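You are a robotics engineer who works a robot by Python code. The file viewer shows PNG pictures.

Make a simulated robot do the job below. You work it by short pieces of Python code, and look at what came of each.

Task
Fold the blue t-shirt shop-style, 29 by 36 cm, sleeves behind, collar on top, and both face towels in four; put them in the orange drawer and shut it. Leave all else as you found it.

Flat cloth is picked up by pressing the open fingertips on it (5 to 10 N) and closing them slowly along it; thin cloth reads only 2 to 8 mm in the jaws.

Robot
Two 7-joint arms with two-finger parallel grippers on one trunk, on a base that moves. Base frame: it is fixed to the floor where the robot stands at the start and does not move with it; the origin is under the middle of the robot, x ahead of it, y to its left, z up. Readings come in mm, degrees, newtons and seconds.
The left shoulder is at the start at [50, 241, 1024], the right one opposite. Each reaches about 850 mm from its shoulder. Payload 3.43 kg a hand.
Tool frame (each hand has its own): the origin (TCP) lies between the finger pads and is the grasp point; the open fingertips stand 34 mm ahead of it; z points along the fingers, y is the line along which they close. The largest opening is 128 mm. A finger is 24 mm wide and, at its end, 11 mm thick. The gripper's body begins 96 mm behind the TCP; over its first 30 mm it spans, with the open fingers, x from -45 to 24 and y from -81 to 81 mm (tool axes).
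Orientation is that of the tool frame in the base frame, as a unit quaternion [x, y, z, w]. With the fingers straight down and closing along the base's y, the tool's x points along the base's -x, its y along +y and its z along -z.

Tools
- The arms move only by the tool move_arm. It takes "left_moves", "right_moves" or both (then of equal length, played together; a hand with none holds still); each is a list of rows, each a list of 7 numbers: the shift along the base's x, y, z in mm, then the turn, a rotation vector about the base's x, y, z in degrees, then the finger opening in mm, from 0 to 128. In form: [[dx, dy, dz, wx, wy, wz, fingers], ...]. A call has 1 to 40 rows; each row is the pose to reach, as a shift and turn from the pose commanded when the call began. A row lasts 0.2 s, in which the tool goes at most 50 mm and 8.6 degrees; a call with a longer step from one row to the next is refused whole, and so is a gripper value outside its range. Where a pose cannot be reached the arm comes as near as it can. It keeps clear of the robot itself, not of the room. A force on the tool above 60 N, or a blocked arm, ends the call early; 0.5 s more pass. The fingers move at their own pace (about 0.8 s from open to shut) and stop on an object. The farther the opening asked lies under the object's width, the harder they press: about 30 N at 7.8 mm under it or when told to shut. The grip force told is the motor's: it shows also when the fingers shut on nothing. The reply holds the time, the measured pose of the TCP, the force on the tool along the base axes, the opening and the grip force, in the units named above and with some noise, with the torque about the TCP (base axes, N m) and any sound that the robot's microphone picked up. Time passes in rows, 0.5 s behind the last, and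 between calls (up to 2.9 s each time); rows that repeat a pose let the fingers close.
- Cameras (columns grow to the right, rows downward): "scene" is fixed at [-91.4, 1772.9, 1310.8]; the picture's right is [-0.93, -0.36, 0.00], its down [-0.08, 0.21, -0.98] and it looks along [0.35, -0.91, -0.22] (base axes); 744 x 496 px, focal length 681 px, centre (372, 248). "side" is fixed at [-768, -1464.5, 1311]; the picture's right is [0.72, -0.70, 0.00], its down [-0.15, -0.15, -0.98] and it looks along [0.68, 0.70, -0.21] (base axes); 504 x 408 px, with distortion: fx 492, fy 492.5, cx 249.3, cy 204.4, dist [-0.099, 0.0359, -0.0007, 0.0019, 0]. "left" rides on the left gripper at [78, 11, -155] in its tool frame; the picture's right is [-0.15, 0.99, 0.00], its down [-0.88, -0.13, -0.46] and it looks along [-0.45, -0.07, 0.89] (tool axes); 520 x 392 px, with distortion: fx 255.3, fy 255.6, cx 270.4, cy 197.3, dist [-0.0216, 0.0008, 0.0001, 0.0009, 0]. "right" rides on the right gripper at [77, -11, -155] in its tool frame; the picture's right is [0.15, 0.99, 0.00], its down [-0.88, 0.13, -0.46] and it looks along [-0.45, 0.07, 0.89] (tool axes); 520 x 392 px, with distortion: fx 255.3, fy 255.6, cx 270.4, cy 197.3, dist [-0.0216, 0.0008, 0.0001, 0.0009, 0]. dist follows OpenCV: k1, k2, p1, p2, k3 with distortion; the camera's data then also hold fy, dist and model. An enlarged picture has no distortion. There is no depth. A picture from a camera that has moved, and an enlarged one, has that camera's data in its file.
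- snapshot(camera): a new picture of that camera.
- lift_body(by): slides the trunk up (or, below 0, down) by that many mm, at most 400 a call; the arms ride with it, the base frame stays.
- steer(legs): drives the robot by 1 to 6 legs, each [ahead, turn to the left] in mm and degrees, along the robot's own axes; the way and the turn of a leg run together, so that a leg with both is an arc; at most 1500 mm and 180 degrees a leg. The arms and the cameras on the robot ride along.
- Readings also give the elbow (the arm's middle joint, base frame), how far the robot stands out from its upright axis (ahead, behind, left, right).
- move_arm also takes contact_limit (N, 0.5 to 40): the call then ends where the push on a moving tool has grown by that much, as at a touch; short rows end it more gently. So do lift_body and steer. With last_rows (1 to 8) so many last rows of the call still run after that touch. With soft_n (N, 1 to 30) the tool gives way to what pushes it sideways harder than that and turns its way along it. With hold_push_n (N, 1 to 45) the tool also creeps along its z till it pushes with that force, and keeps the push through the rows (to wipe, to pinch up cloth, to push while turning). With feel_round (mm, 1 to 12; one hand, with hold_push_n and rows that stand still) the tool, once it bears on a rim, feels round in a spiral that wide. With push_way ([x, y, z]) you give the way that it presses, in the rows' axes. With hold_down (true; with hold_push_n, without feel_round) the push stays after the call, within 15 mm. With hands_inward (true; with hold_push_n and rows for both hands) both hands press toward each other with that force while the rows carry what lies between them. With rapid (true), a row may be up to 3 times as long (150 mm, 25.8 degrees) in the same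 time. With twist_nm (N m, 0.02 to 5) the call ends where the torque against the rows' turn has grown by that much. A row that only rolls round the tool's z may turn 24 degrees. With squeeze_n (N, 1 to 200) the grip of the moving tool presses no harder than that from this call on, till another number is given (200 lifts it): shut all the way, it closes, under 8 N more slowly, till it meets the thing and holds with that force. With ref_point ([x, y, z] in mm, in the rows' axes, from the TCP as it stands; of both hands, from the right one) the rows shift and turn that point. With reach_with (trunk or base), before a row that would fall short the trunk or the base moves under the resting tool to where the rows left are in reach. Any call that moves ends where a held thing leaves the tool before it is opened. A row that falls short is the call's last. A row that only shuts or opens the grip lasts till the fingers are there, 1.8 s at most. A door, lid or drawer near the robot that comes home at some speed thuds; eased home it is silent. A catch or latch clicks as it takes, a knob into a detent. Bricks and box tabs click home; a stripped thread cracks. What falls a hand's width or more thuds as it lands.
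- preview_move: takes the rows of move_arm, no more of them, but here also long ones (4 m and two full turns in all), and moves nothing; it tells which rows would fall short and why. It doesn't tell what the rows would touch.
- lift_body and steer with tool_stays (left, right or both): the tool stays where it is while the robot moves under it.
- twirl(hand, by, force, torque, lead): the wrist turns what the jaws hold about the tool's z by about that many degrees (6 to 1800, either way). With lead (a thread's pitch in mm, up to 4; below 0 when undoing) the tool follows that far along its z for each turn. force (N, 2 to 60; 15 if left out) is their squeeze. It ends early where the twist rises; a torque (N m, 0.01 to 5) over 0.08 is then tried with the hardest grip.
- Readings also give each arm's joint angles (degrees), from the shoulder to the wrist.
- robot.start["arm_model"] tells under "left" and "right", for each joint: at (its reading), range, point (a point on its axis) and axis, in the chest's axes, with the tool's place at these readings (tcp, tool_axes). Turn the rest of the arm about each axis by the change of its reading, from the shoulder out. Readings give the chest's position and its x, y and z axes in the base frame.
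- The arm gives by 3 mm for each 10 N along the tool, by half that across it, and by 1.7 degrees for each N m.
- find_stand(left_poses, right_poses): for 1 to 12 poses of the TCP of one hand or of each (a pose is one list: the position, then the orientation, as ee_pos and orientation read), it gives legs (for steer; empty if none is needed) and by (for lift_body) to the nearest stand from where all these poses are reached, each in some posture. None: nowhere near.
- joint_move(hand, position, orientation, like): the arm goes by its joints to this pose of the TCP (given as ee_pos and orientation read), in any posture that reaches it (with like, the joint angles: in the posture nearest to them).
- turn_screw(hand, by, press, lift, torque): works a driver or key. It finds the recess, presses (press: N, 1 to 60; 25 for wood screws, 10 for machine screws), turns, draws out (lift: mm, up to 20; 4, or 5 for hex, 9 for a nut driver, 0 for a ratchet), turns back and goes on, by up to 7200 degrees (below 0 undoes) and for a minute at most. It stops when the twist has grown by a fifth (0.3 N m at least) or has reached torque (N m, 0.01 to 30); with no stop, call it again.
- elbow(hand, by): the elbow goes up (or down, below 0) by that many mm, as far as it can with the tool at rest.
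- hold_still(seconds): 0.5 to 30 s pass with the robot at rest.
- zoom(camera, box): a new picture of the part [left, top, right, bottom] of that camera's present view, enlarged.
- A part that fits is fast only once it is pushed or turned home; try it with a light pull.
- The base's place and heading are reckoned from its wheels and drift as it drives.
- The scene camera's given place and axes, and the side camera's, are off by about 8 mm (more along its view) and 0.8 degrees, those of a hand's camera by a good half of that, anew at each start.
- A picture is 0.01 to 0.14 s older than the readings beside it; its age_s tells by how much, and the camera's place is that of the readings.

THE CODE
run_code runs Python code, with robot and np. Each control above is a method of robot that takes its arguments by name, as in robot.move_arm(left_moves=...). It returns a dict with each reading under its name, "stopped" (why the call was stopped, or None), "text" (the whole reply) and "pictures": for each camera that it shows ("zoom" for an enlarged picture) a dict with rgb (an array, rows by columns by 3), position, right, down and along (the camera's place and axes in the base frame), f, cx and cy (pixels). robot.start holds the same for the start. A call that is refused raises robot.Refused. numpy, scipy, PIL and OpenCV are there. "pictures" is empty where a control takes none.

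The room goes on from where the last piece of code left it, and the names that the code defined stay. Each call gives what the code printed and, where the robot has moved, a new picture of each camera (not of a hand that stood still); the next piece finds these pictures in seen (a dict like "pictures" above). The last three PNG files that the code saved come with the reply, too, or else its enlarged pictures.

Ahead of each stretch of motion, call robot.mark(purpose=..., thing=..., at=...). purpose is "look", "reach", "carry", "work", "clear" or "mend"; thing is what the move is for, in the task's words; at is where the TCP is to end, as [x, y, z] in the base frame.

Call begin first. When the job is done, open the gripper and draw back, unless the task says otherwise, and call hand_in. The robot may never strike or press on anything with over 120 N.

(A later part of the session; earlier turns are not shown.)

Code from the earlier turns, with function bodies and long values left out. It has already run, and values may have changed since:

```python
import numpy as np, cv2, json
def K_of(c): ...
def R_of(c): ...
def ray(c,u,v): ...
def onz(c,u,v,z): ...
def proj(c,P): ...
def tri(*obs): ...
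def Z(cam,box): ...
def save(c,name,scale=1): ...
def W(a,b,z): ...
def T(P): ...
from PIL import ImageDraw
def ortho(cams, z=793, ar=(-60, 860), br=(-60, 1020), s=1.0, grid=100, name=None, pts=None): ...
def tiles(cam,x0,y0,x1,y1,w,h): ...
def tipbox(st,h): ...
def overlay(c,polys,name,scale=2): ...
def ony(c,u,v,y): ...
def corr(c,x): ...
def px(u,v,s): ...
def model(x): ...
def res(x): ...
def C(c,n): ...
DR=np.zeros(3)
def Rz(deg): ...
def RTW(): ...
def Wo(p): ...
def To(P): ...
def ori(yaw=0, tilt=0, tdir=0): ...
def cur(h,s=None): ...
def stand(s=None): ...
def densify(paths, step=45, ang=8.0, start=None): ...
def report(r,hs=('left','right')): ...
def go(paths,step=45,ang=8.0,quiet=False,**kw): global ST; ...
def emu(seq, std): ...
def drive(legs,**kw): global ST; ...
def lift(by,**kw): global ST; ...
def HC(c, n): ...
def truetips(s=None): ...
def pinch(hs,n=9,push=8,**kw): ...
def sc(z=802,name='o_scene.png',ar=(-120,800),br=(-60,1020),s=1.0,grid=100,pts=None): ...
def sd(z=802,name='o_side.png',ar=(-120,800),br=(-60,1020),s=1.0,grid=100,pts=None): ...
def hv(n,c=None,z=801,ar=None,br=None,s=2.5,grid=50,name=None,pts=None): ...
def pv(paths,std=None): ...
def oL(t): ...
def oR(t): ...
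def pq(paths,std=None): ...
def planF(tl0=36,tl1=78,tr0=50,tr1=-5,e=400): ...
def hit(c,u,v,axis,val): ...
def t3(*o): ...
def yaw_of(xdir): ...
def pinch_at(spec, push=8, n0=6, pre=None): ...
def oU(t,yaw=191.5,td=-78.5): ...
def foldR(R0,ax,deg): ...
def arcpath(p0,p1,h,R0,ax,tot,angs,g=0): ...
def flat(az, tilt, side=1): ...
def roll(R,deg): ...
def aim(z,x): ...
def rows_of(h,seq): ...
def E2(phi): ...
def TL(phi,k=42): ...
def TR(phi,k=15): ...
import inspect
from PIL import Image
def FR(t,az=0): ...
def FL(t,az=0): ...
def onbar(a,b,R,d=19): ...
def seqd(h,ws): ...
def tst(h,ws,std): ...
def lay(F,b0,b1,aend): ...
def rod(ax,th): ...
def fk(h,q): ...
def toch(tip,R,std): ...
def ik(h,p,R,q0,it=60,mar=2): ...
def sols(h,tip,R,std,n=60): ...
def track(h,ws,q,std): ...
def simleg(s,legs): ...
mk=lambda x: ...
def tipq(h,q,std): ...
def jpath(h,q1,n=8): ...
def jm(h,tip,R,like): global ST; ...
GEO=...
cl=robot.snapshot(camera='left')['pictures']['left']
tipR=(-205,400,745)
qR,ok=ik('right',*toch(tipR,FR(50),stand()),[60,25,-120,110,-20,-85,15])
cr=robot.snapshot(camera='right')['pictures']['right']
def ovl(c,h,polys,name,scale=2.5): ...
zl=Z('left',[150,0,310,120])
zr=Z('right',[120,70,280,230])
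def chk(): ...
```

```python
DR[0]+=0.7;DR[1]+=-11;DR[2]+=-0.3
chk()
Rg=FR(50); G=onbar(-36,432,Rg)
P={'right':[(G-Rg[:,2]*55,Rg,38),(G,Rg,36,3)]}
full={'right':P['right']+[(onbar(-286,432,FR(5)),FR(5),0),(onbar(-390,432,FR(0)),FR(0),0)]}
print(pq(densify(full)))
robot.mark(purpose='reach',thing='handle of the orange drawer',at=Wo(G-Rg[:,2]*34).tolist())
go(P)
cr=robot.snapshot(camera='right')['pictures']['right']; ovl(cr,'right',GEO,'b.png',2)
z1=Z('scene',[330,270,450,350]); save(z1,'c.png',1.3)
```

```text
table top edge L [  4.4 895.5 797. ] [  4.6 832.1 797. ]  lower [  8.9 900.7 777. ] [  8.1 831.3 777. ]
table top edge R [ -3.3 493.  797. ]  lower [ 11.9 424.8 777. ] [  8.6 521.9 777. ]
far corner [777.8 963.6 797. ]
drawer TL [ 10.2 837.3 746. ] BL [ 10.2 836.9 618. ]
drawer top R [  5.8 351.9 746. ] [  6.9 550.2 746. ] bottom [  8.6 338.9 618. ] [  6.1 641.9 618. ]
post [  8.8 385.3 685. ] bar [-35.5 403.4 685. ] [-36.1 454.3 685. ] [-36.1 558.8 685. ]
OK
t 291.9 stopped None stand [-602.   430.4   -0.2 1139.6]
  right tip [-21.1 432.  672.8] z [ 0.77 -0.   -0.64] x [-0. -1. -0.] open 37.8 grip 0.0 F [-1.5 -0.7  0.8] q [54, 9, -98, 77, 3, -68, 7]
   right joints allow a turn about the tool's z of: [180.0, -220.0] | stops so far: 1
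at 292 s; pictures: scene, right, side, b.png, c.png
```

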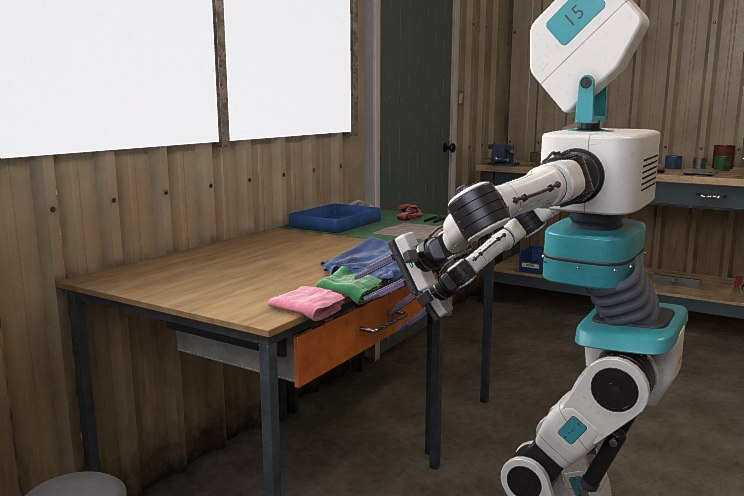

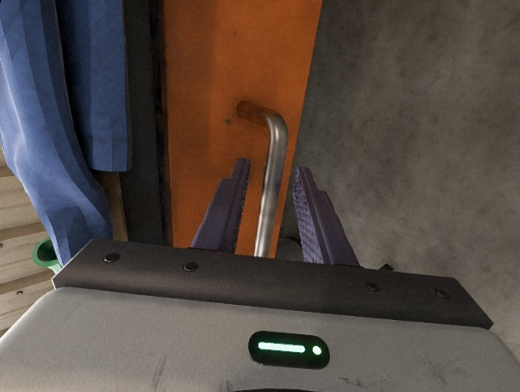

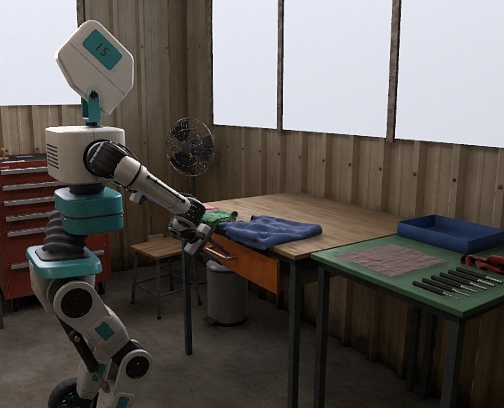

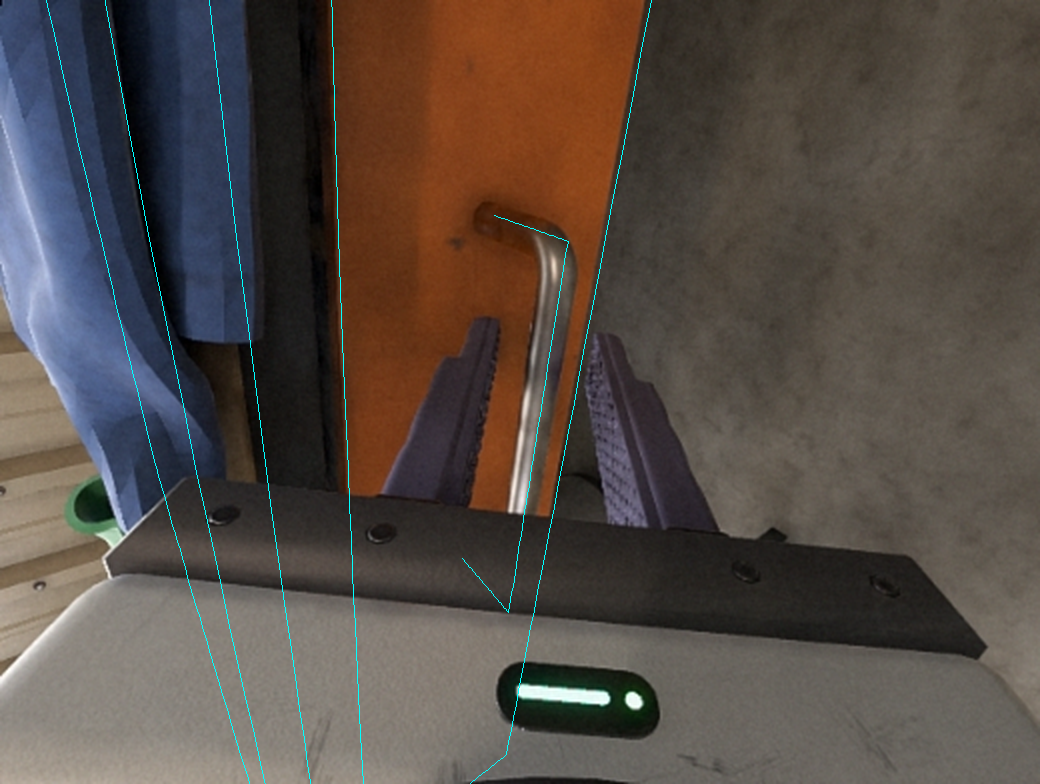

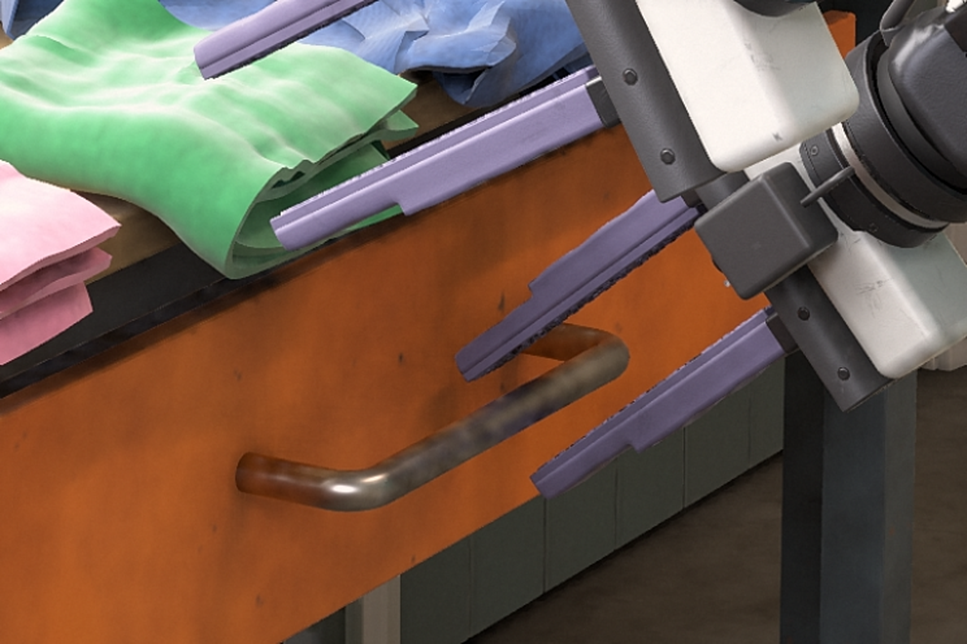

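```python
ZR=HC(zr,'right')
for a in (-15,-25,-35): print(hit(ZR,*px(347,685,2),0,a),hit(ZR,*px(335,620,2),0,a),hit(ZR,*px(304,258,2),0,a))
G=cur('right')[0]; Rg=cur('right')[1]
go({'right':[(G,Rg,0,1)]},squeeze_n=30)
robot.mark(purpose='work',thing='orange drawer (pull open)',at=Wo([-366,432,700]).tolist())
go({'right':[(onbar(-58,432,FR(47)),FR(47),0,4)]},contact_limit=40,soft_n=12)
```

```text
[-15.  541.6 769.6] [-15.  518.3 772. ] [-15.  412.3 774.5]
[-25.  535.2 772.9] [-25.  512.6 775.3] [-25.  409.8 777.7]
[-35.  528.8 776.3] [-35.  507.  778.6] [-35.  407.3 780.9]
t 292.9 stopped None stand [-602.   430.4   -0.2 1139.7]
  right tip [-20.4 432.  674. ] z [ 0.77 -0.   -0.64] x [-0. -1. -0.] open 13.8 grip 30.5 F [ 1.6 -0.1  3.2] q [54, 9, -98, 77, 3, -68, 7]
   right joints allow a turn about the tool's z of: [180.0, -220.0] | stops so far: 1
t 294.3 stopped None stand [-602.   430.3   -0.2 1139.7]
  right tip [-35.1 431.9 673.6] z [ 0.74 -0.   -0.67] x [ 0. -1.  0.] open 13.8 grip 29.7 F [19.2  2.9  1.8] q [54, 10, -98, 80, 5, -70, 6]
   right joints allow a turn about the tool's z of: [180.0, -220.0] | stops so far: 1
at 294 s; pictures: scene, right, side
```

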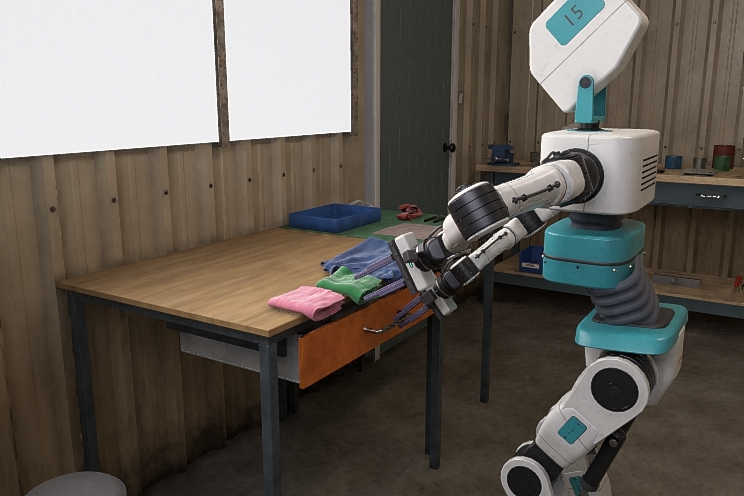

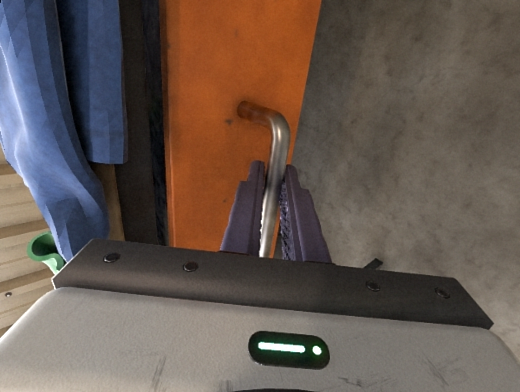

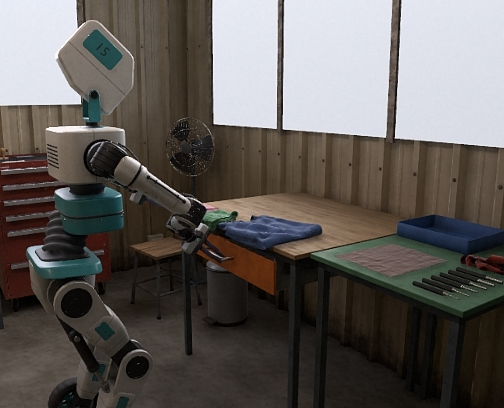

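```python
def pullpath(a0,a1,t0,t1,n,g=0,b=432):
    return [(onbar(a0+(a1-a0)*k/n,b,FR(t0+(t1-t0)*k/n)),FR(t0+(t1-t0)*k/n),g) for k in range(1,n+1)]
r=go({'right':pullpath(-49,-246,47.5,14,14)},soft_n=12)
p,R,g=cur('right'); bar=p-R[:,2]*19; print('bar',bar)
cl=robot.snapshot(camera='left')['pictures']['left']
z1=Z('scene',[240,260,520,440]); save(z1,'c.png',1.5)
```

```text
t 297.5 stopped None stand [-602.   430.3   -0.2 1139.7]
  right tip [-239.6  432.2  671.1] z [ 0.26 -0.   -0.96] x [ 0. -1.  0.] open 13.8 grip 29.9 F [18.3  0.3 10.3] q [49, 15, -89, 105, 34, -91, 0]
   right joints allow a turn about the tool's z of: [160.0, -210.0] | stops so far: 1
bar [-244.56  432.26  689.43]
at 298 s; pictures: scene, right, side, c.png
```

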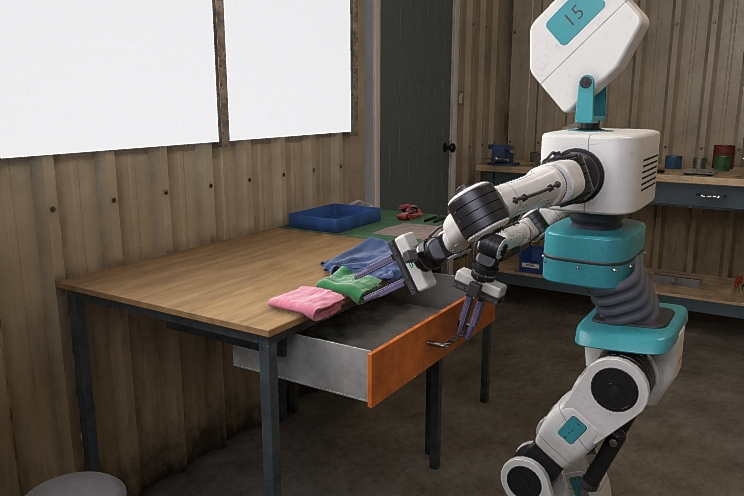

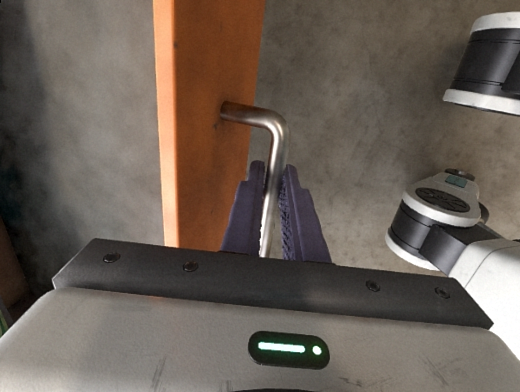

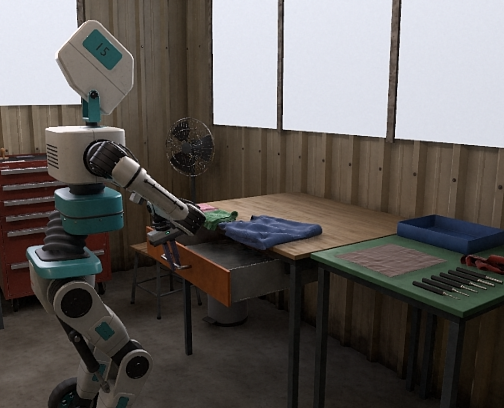

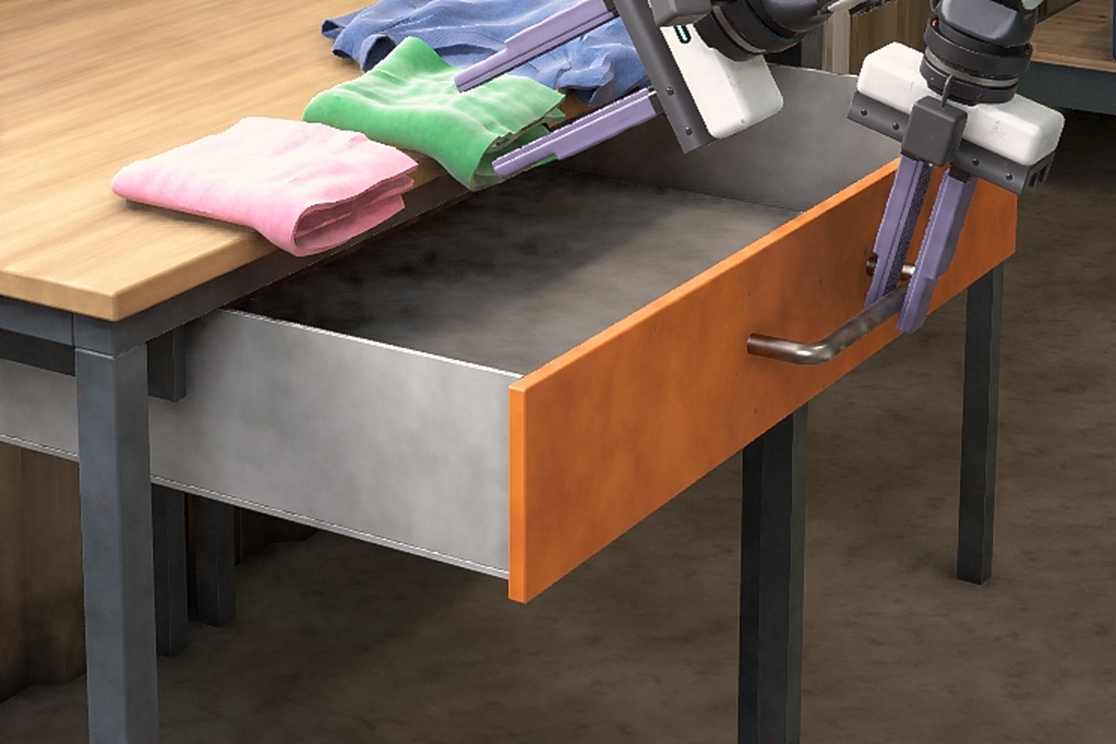

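```python
P={'right':[(p_+[0,0,4.5],R_,g_) for p_,R_,g_ in pullpath(-245,-388,15,2,15)]}
print(pq(P))
r=go(P,contact_limit=14,soft_n=12)
p,R,g=cur('right'); bar=p-R[:,2]*19; print('bar',bar)
z1=Z('scene',[240,260,560,460]); save(z1,'c.png',1.5)
```

```text
OK
t 303.4 stopped None stand [-602.   430.3   -0.2 1139.6]
  right tip [-388.5  432.6  671.5] z [-0.    0.01 -1.  ] x [ 0.   -1.   -0.01] open 13.8 grip 29.5 F [19.3  0.6  4.7] q [40, 15, -90, 117, 41, -99, 8]
   right joints allow a turn about the tool's z of: [60.0, -210.0] | stops so far: 1
bar [-388.52  432.42  690.5 ]
at 303 s; pictures: scene, right, side, c.png
```

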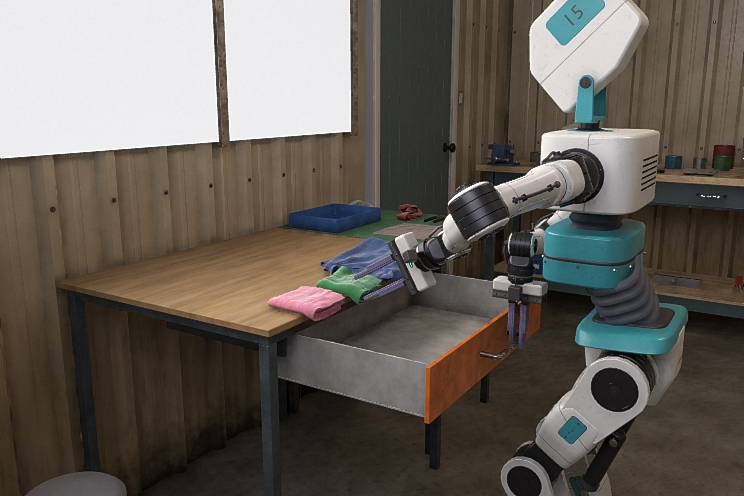

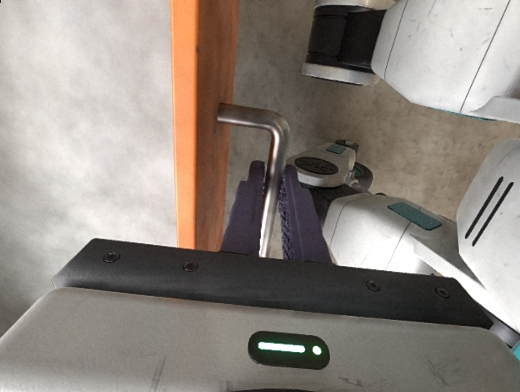

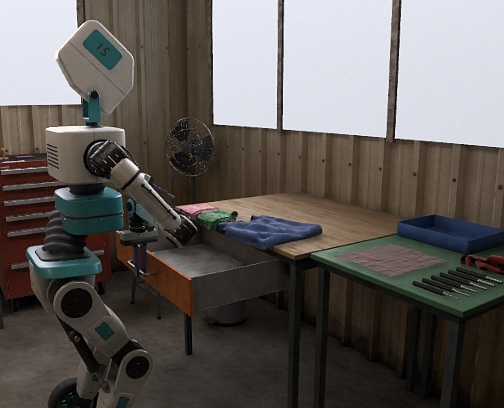

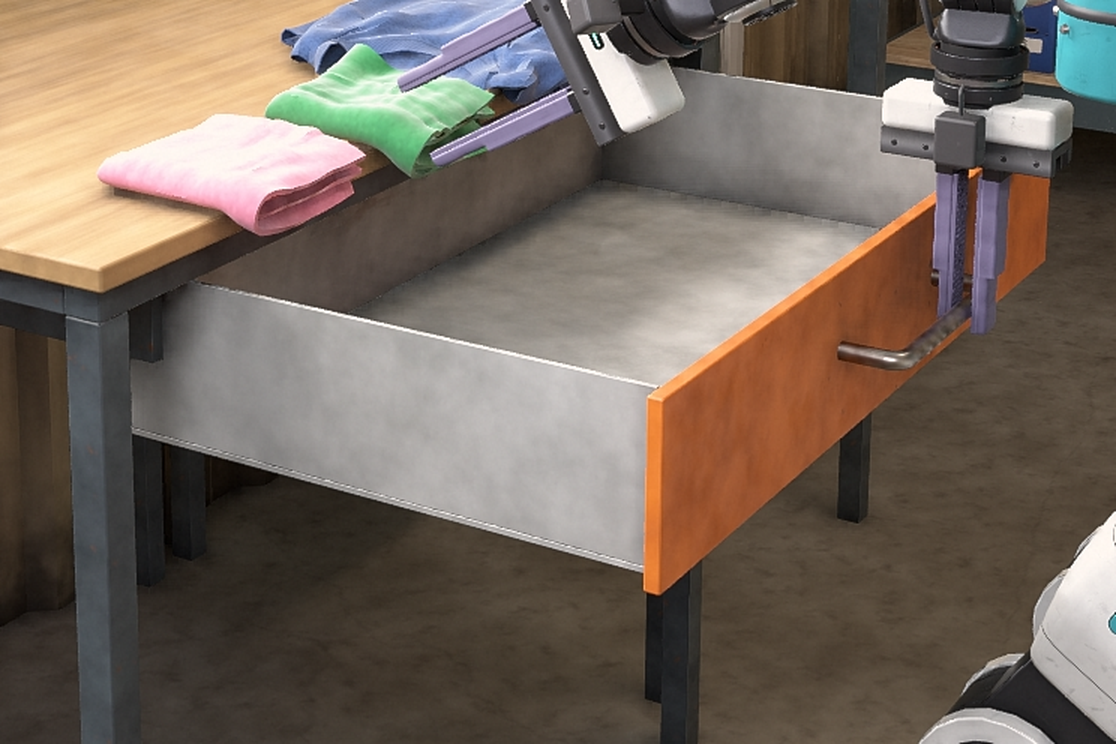

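```python
zs=C(z1,'scene')
for nm,(u,v),b in [('far floor corner',(601,181),123),('right floor',(878,229),123),('right top',(676,70),123),('right top2',(882,97),123),('left top',(200,283),827),('left top2',(657,387),827),('left bot',(133,430),828),('left bot2',(643,572),828),('front TL',(661,400),839),('front TL back',(648,398),839),('front TR',(1047,178),109)]:
    print(nm,hit(zs,*px(u,v,1.5),1,b))
z2=Z('side',[100,200,320,340]); save(z2,'b.png',2.2); zd=C(z2,'side')
z3=Z('left',[0,0,520,392]); save(z3,'a.png',2)
```

```text
far floor corner [ 86.5 123.  622. ]
right floor [-196.3  123.   624.2]
right top [  8.9 123.  742.9]
right top2 [-195.   123.   746.7]
left top [ 16.9 827.  748.1]
left top2 [-335.5  827.   748.7]
left bot [ 80.  828.  625.9]
left bot2 [-328.8  828.   624.8]
front TL [-344.5  839.   746.5]
front TL back [-335.7  839.   745.8]
front TR [-343.2  109.   692.6]
at 303 s; pictures: b.png, a.png
```

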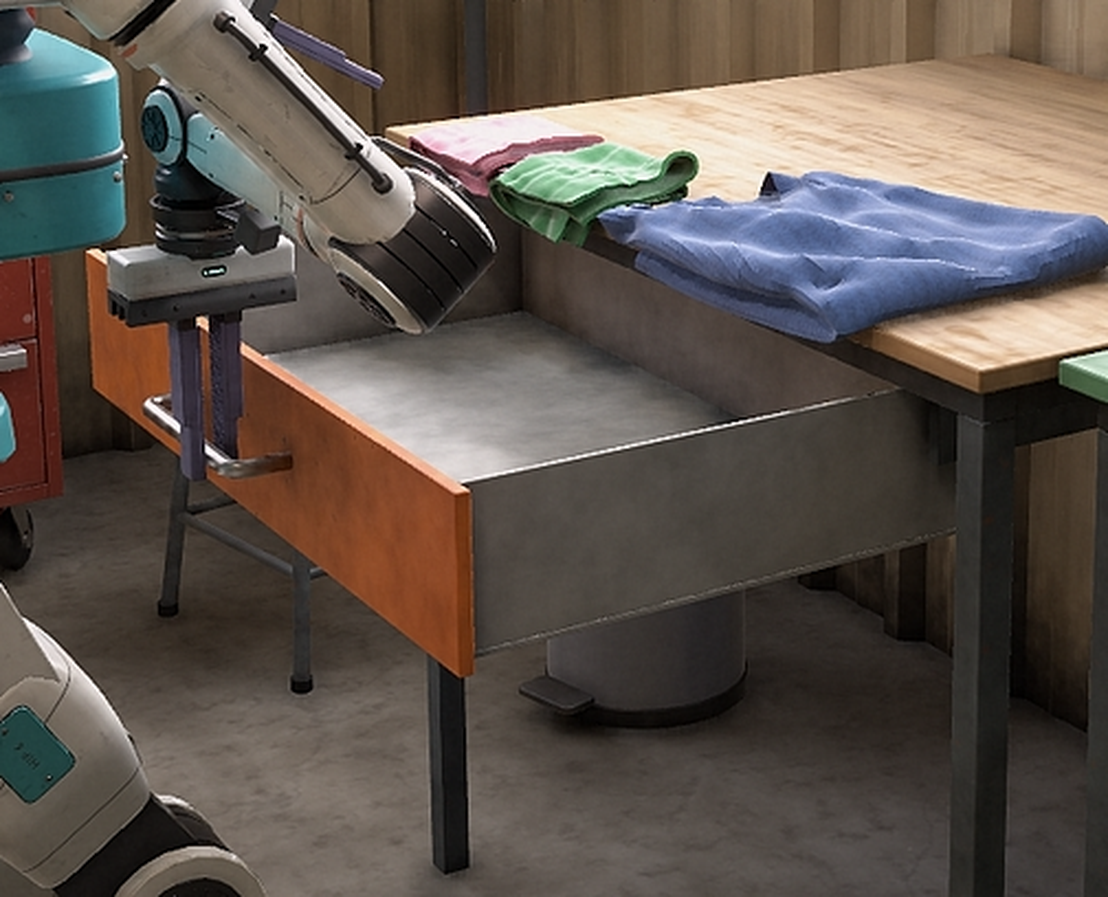

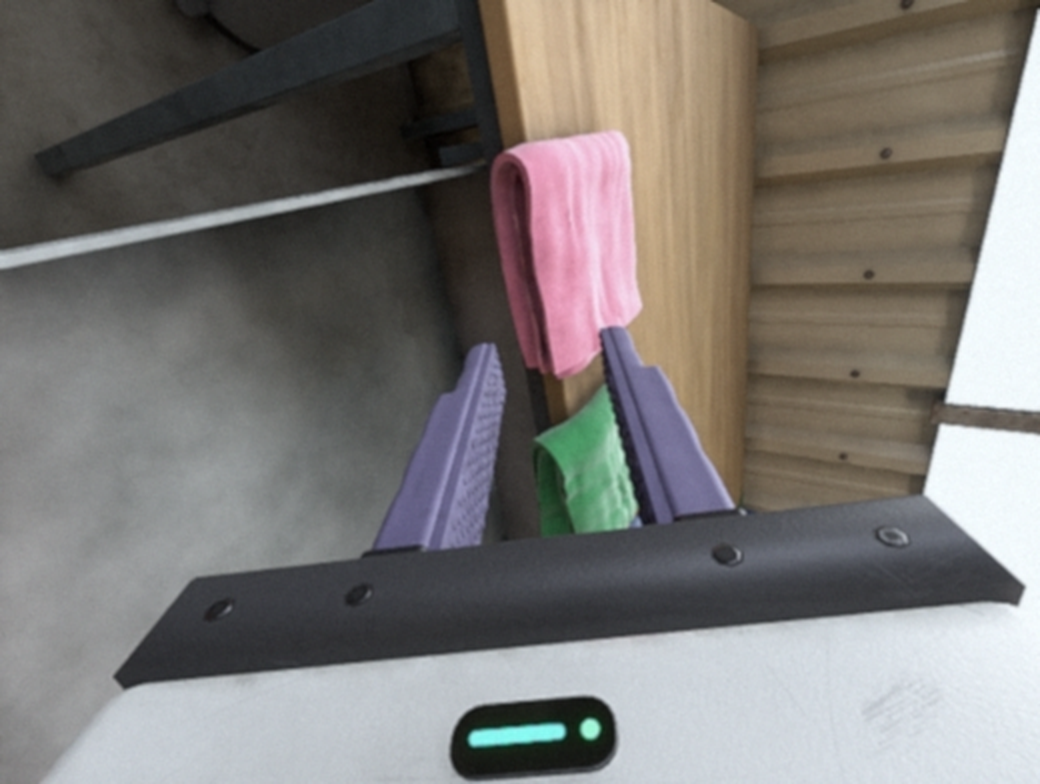

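```python
ZL=HC(z3,'left')
for nm,(u,v) in [('bottom crease',(492,190)),('bottom mid',(510,290)),('bottom end',(528,372)),('top crease',(524,170)),('top mid',(538,280)),('top end',(552,376))]:
    print(nm,hit(ZL,*px(u,v,2),0,-31))
pR,RR_,_=cur('right')
Gp=np.array([-1,762,805.])
P={'right':[(pR,RR_,34,3),(pR+[4,0,110],RR_,34),((-250,300,840),FR(30),60),((-130,170,850),FR(60),76)],
   'left':[((-105,748,855),FL(64),60),((-80,760,822),FL(76),76),((-45,762,808),FL(80),76),((-40,762,807),FL(80),76)]}
print(pq(densify(P)))
PL={'left':P['left']+[(Gp,FL(80),76),((-30,758,828),FL(72),0),((-115,738,830),FL(50),0),((-160,738,755),FL(35),0),((-250,738,650),FL(12),0),((-275,738,668),FL(12),40),((-270,738,800),FL(20),40)]}
print(pq(densify(PL,step=60,ang=12)))
```

```text
bottom crease [-31.  809.1 790.5]
bottom mid [-31.  750.4 789.8]
bottom end [-31.  693.5 791.9]
top crease [-31.  816.9 814. ]
top mid [-31.  756.5 811.6]
top end [-31.  692.3 810.5]
R[10,11,12,13,14,15] joint 4 at its end (1 is at  6.0/1.0
L[18] joint 4 at its end (1 is at  10.0/1.0
at 303 s; pictures: scene, side
```

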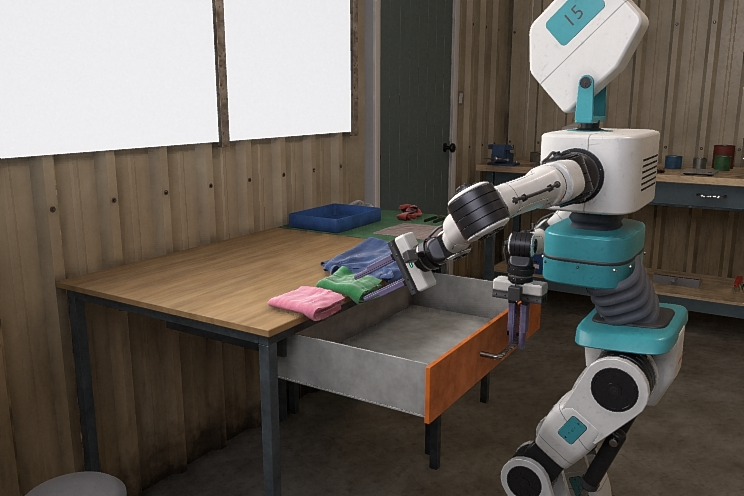

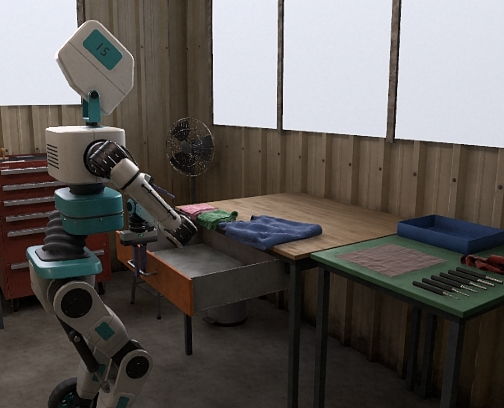

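```python
P={'right':[(pR+[3,0,0],RR_,34,3),(pR+[5,0,105],RR_,34),((-230,310,800),FR(20),55),((-95,175,830),FR(62),76)],
   'left':[((-105,748,855),FL(64),55),((-90,756,830),FL(72),70),((-68,761,814),FL(79),70),((-56,762,812),FL(80),70)]}
t=pq(densify(P)); print(t)
if t=='OK':
    robot.mark(purpose='reach',thing='pink face towel',at=Wo([-35,762,810]).tolist())
    go(P)
    cl=robot.snapshot(camera='left')['pictures']['left']; cL2=ovl(cl,'left',GEO[:2],'a.png',2)
    z1=Z('scene',[260,260,420,360]); save(z1,'c.png',1.4)
```

```text
OK
t 307.3 stopped None stand [-602.1  430.4   -0.2 1139.9]
  right tip [-106.6  173.7  825.6] z [ 0.87 -0.   -0.5 ] x [ 0. -1.  0.] open 75.9 grip 0.1 F [-1.7 -0.1 -1.3] q [59, 68, -99, 132, -11, -65, 8]
  left tip [-56.6 761.7 811.9] z [ 0.98  0.   -0.18] x [-0.  1. -0.] open 70.2 grip 0.0 F [ 0.4  2.3 -1.2] q [55, 67, -108, 112, -49, -61, 38]
   left joints allow a turn about the tool's z of: [220.0, -140.0] | right joints allow a turn about the tool's z of: [270.0, -200.0] | stops so far: 1
at 307 s; pictures: scene, right, left, side, a.png, c.png
```

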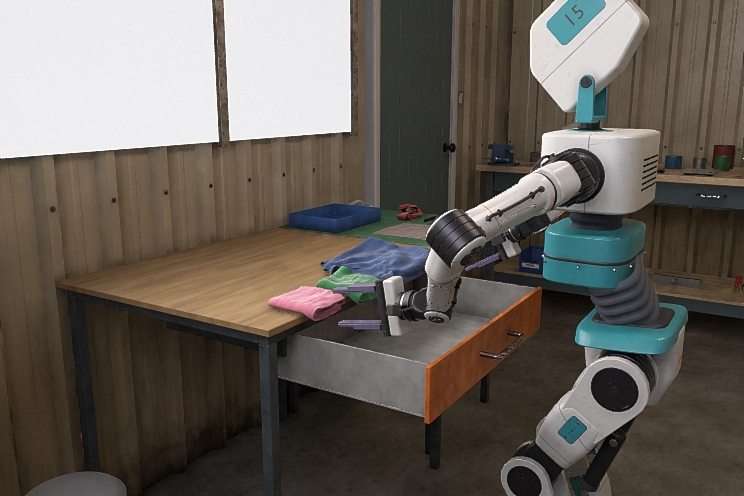

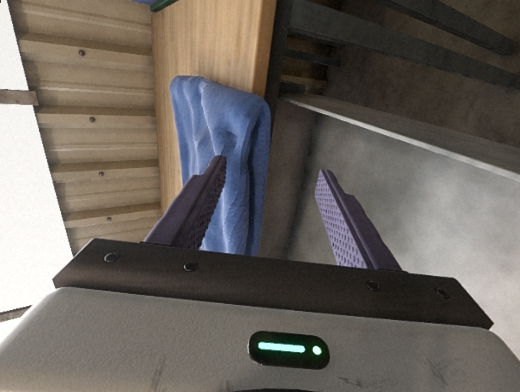

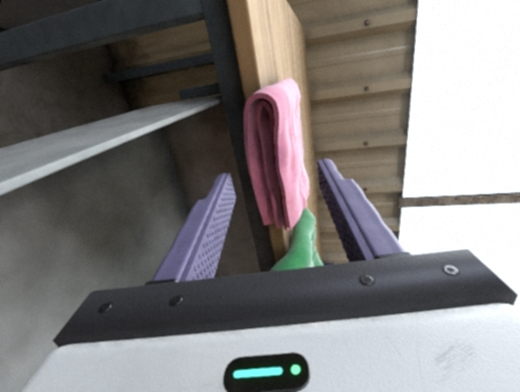

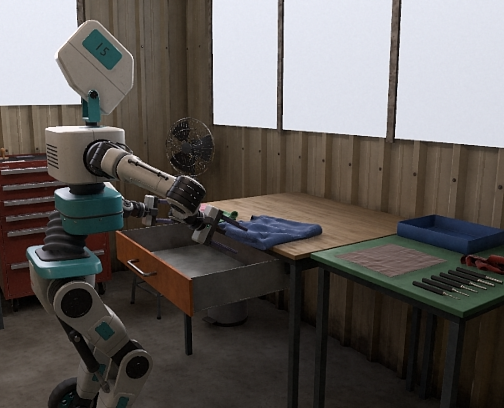

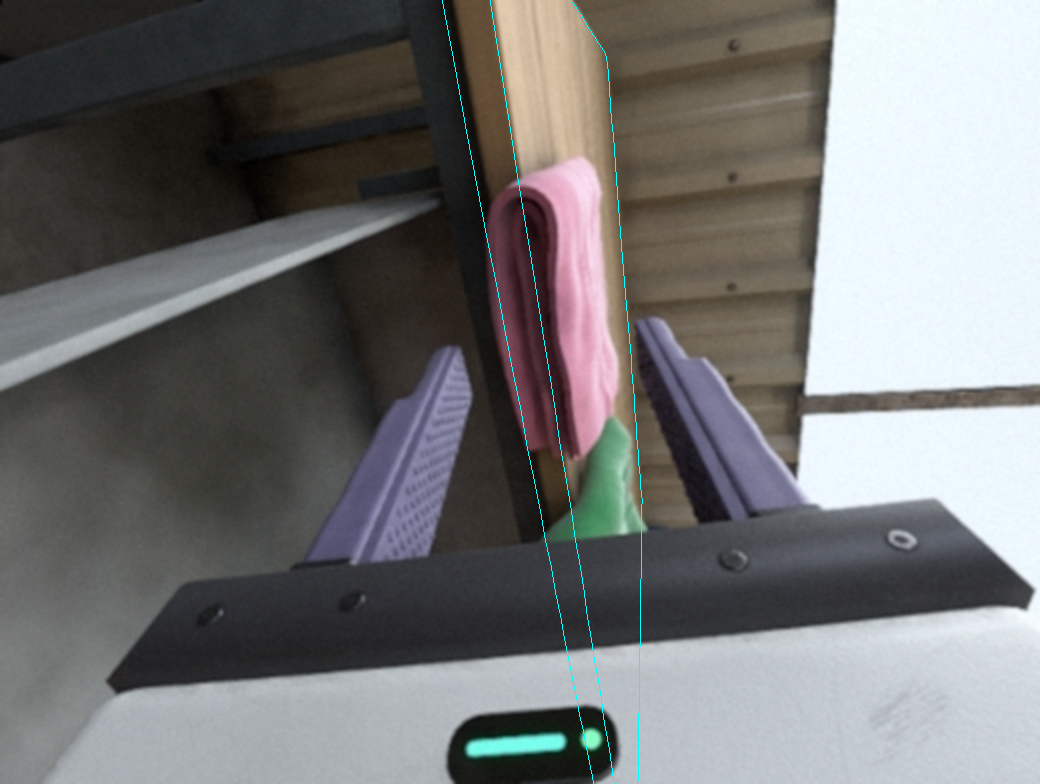

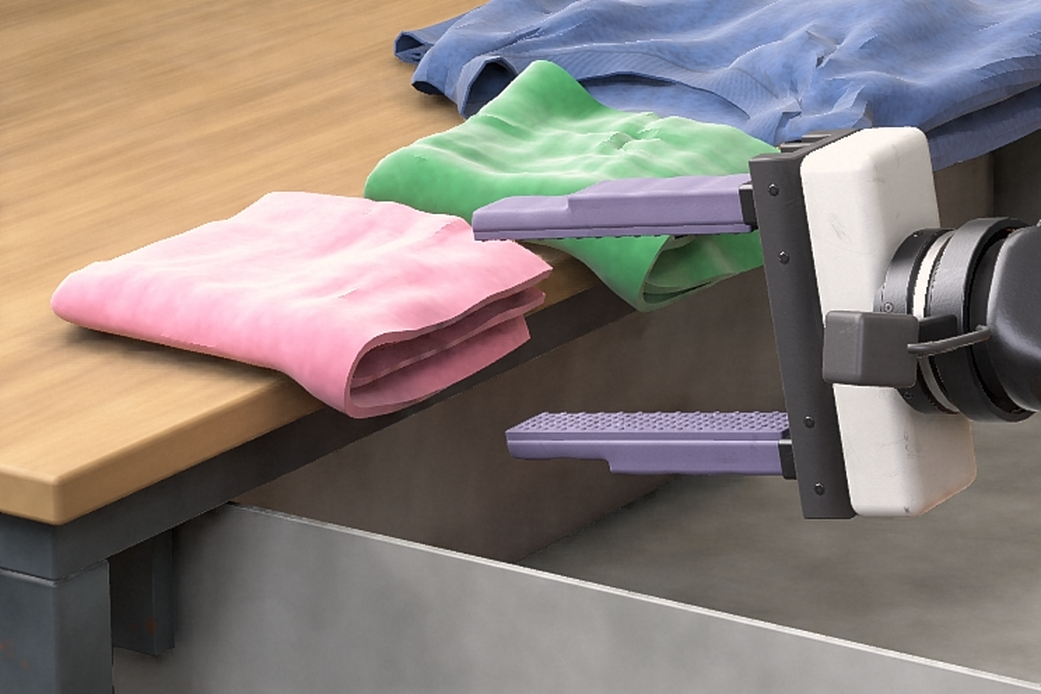

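```python
Gp=np.array([-2,762,804.])
go({'left':[((-30,762,807),FL(80),70,1),(Gp,FL(80),66,2),(Gp,FL(80),20,4),(Gp+[0,0,1],FL(80),0,1),(Gp+[0,0,1],FL(80),0,1)]},squeeze_n=30)
z1=Z('scene',[260,260,420,360]); save(z1,'c.png',1.4)
```

```text
t 310.4 stopped None stand [-602.   430.4   -0.2 1139.9]
  left tip [ -1.8 761.9 806.7] z [ 0.99 -0.   -0.17] x [ 0.  1. -0.] open 10.5 grip 28.3 F [-0.7  3.4  2. ] q [56, 61, -104, 102, -47, -55, 40]
   left joints allow a turn about the tool's z of: [230.0, -140.0] | stops so far: 1
at 310 s; pictures: scene, left, side, c.png
```

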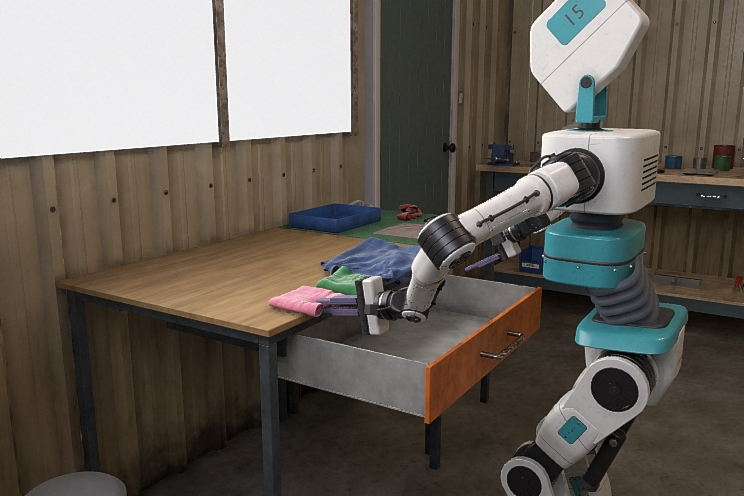

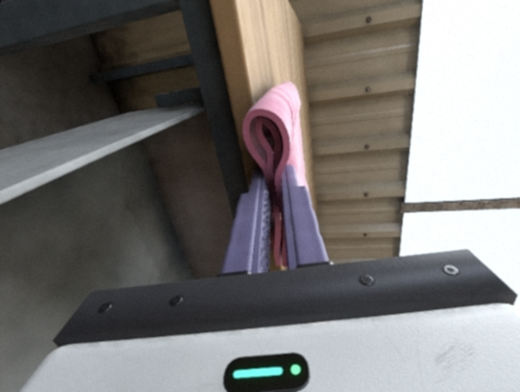

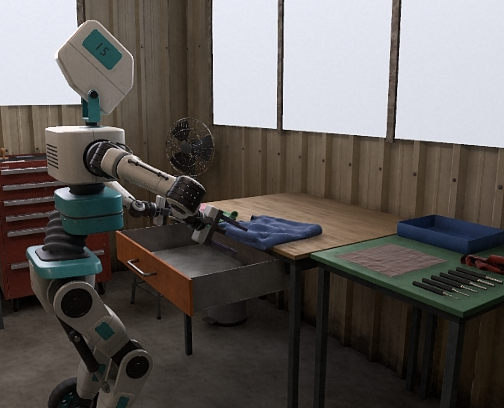

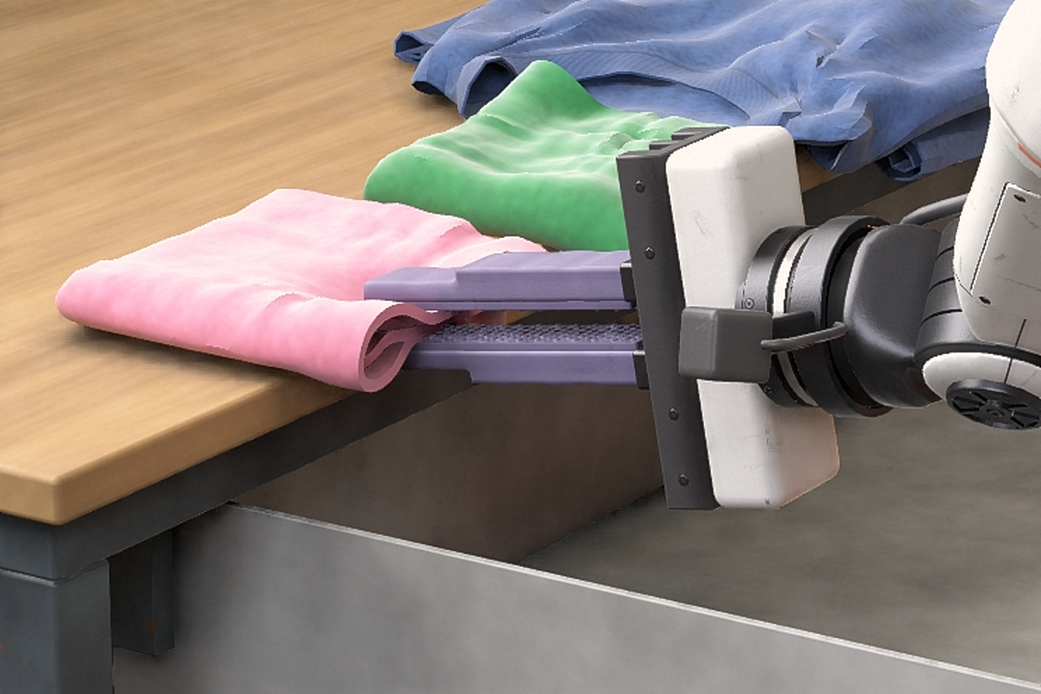

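```python
P={'left':[((-30,758,820),FL(73),0,2),((-112,737,824),FL(55),0,6),((-150,735,762),FL(38),0,4)]}
t=pq(densify(P)); print(t)
if t=='OK':
    robot.mark(purpose='carry',thing='pink face towel',at=Wo([-257,735,683]).tolist())
    go(P)
    z1=Z('scene',[300,260,520,420]); save(z1,'c.png',1.5)
    z2=Z('side',[110,190,270,310]); save(z2,'b.png',2)
```

```text
OK
t 313.4 stopped None stand [-602.1  430.4   -0.2 1138.8]
  left tip [-150.5  734.8  760.8] z [ 0.61 -0.   -0.79] x [-0.  1. -0.] open 10.2 grip 28.1 F [ 0.1  3.7 -1.9] q [72, 74, -109, 129, 21, -55, -7]
   left joints allow a turn about the tool's z of: [180.0, -190.0] | stops so far: 1
at 314 s; pictures: scene, left, side, c.png, b.png
```

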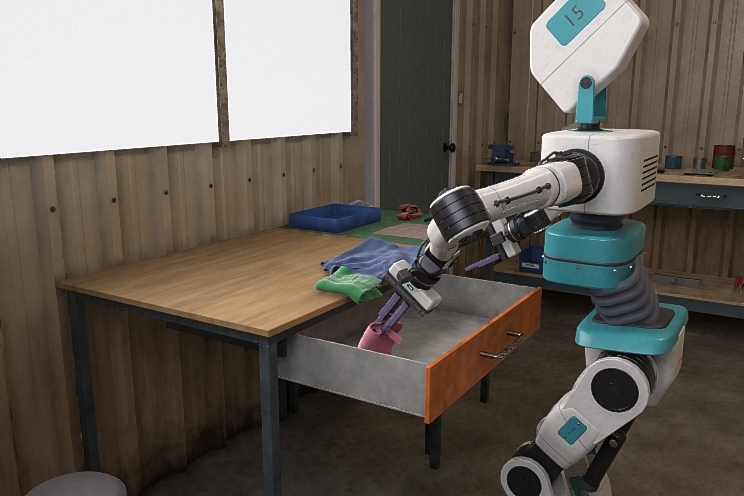

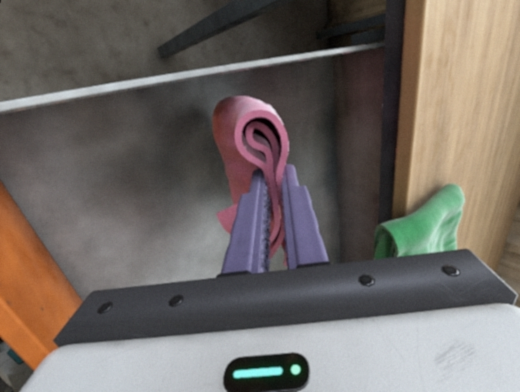

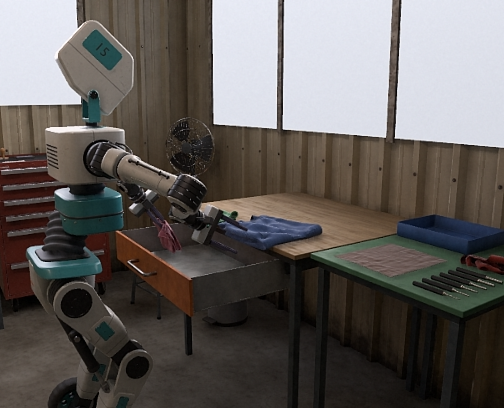

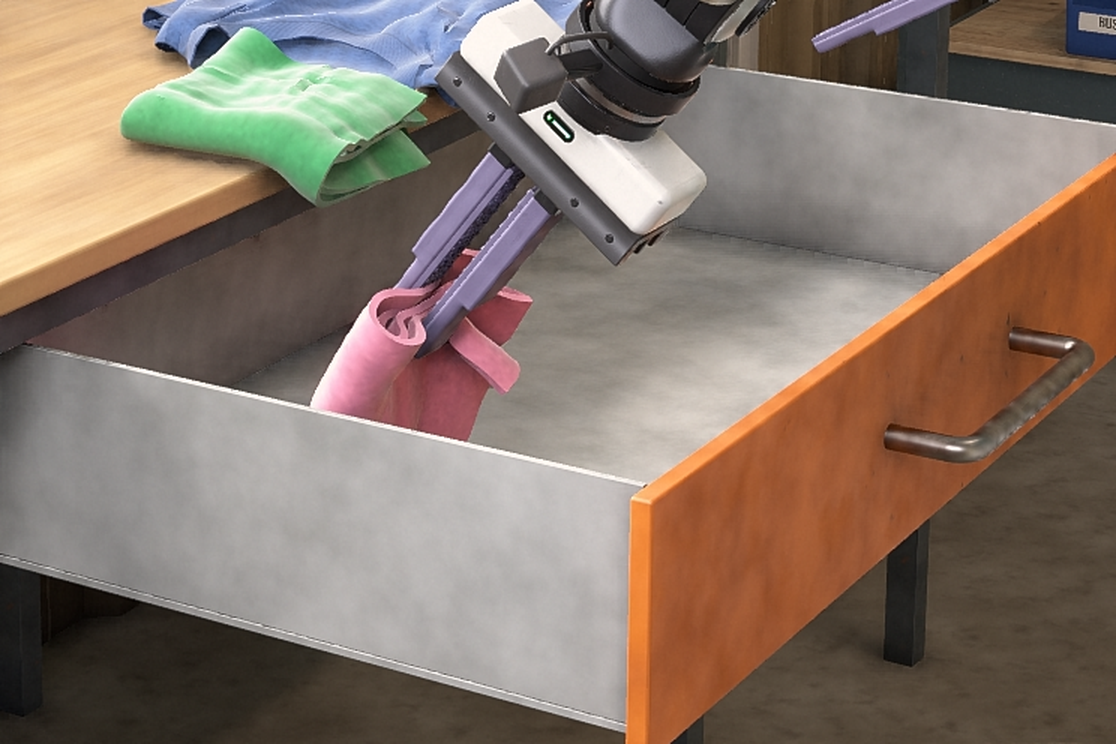

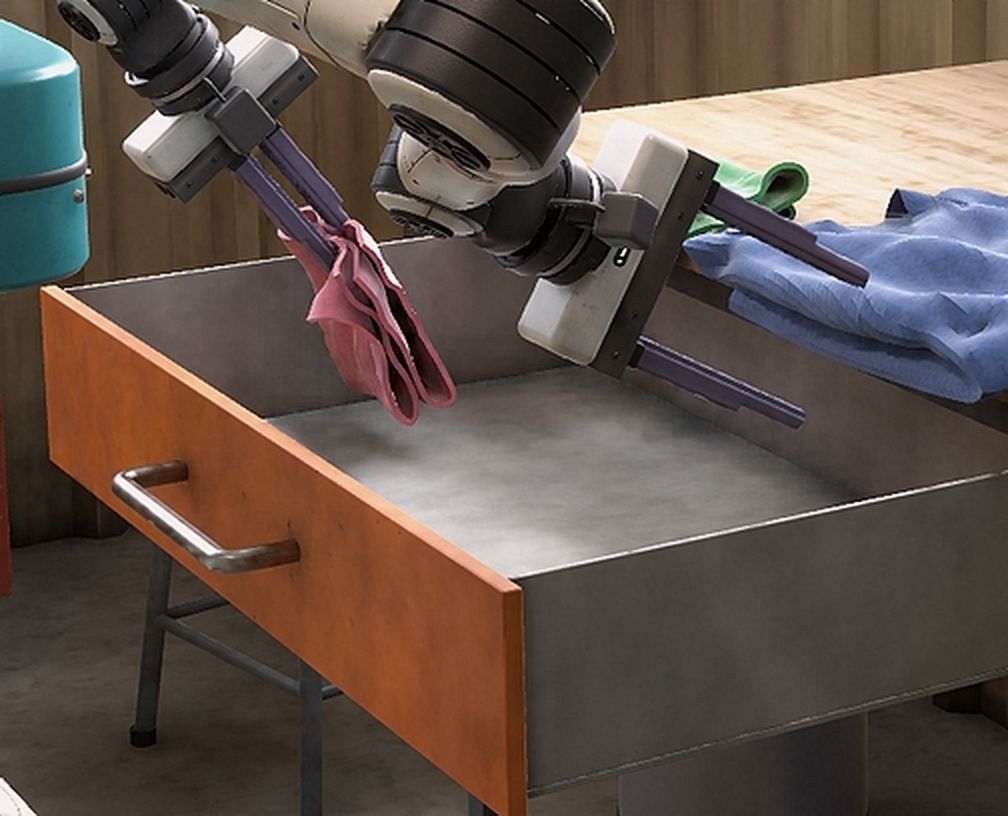

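```python
P={'left':[((-186,735,726),FL(34),0,3),((-228,735,686),FL(26),0,3),((-246,735,661),FL(17),0,2),((-249,735,650),FL(13),0,2)]}
P2={'left':[((-259,735,653),FL(13),36,4),((-276,735,666),FL(15),36,3),((-278,735,705),FL(17),40,2),((-225,700,770),FL(28),60,2)]}
t=pq(densify({'left':P['left']+P2['left']})); print(t)
if t=='OK':
    go(P)
    z2=Z('side',[110,190,270,310]); save(z2,'b.png',2)
    cl=robot.snapshot(camera='left')['pictures']['left']; save(cl,'a.png',2)
```

```text
OK
t 317.7 stopped None stand [-602.1  430.4   -0.2 1138.5]
  left tip [-248.5  734.8  650.8] z [ 0.23 -0.   -0.97] x [ 0.  1. -0.] open 10.5 grip 28.0 F [0.3 3.4 3.1] q [70, 67, -117, 120, 42, -53, -16]
   left joints allow a turn about the tool's z of: [170.0, -200.0] | stops so far: 1
at 318 s; pictures: scene, left, side, b.png, a.png
```

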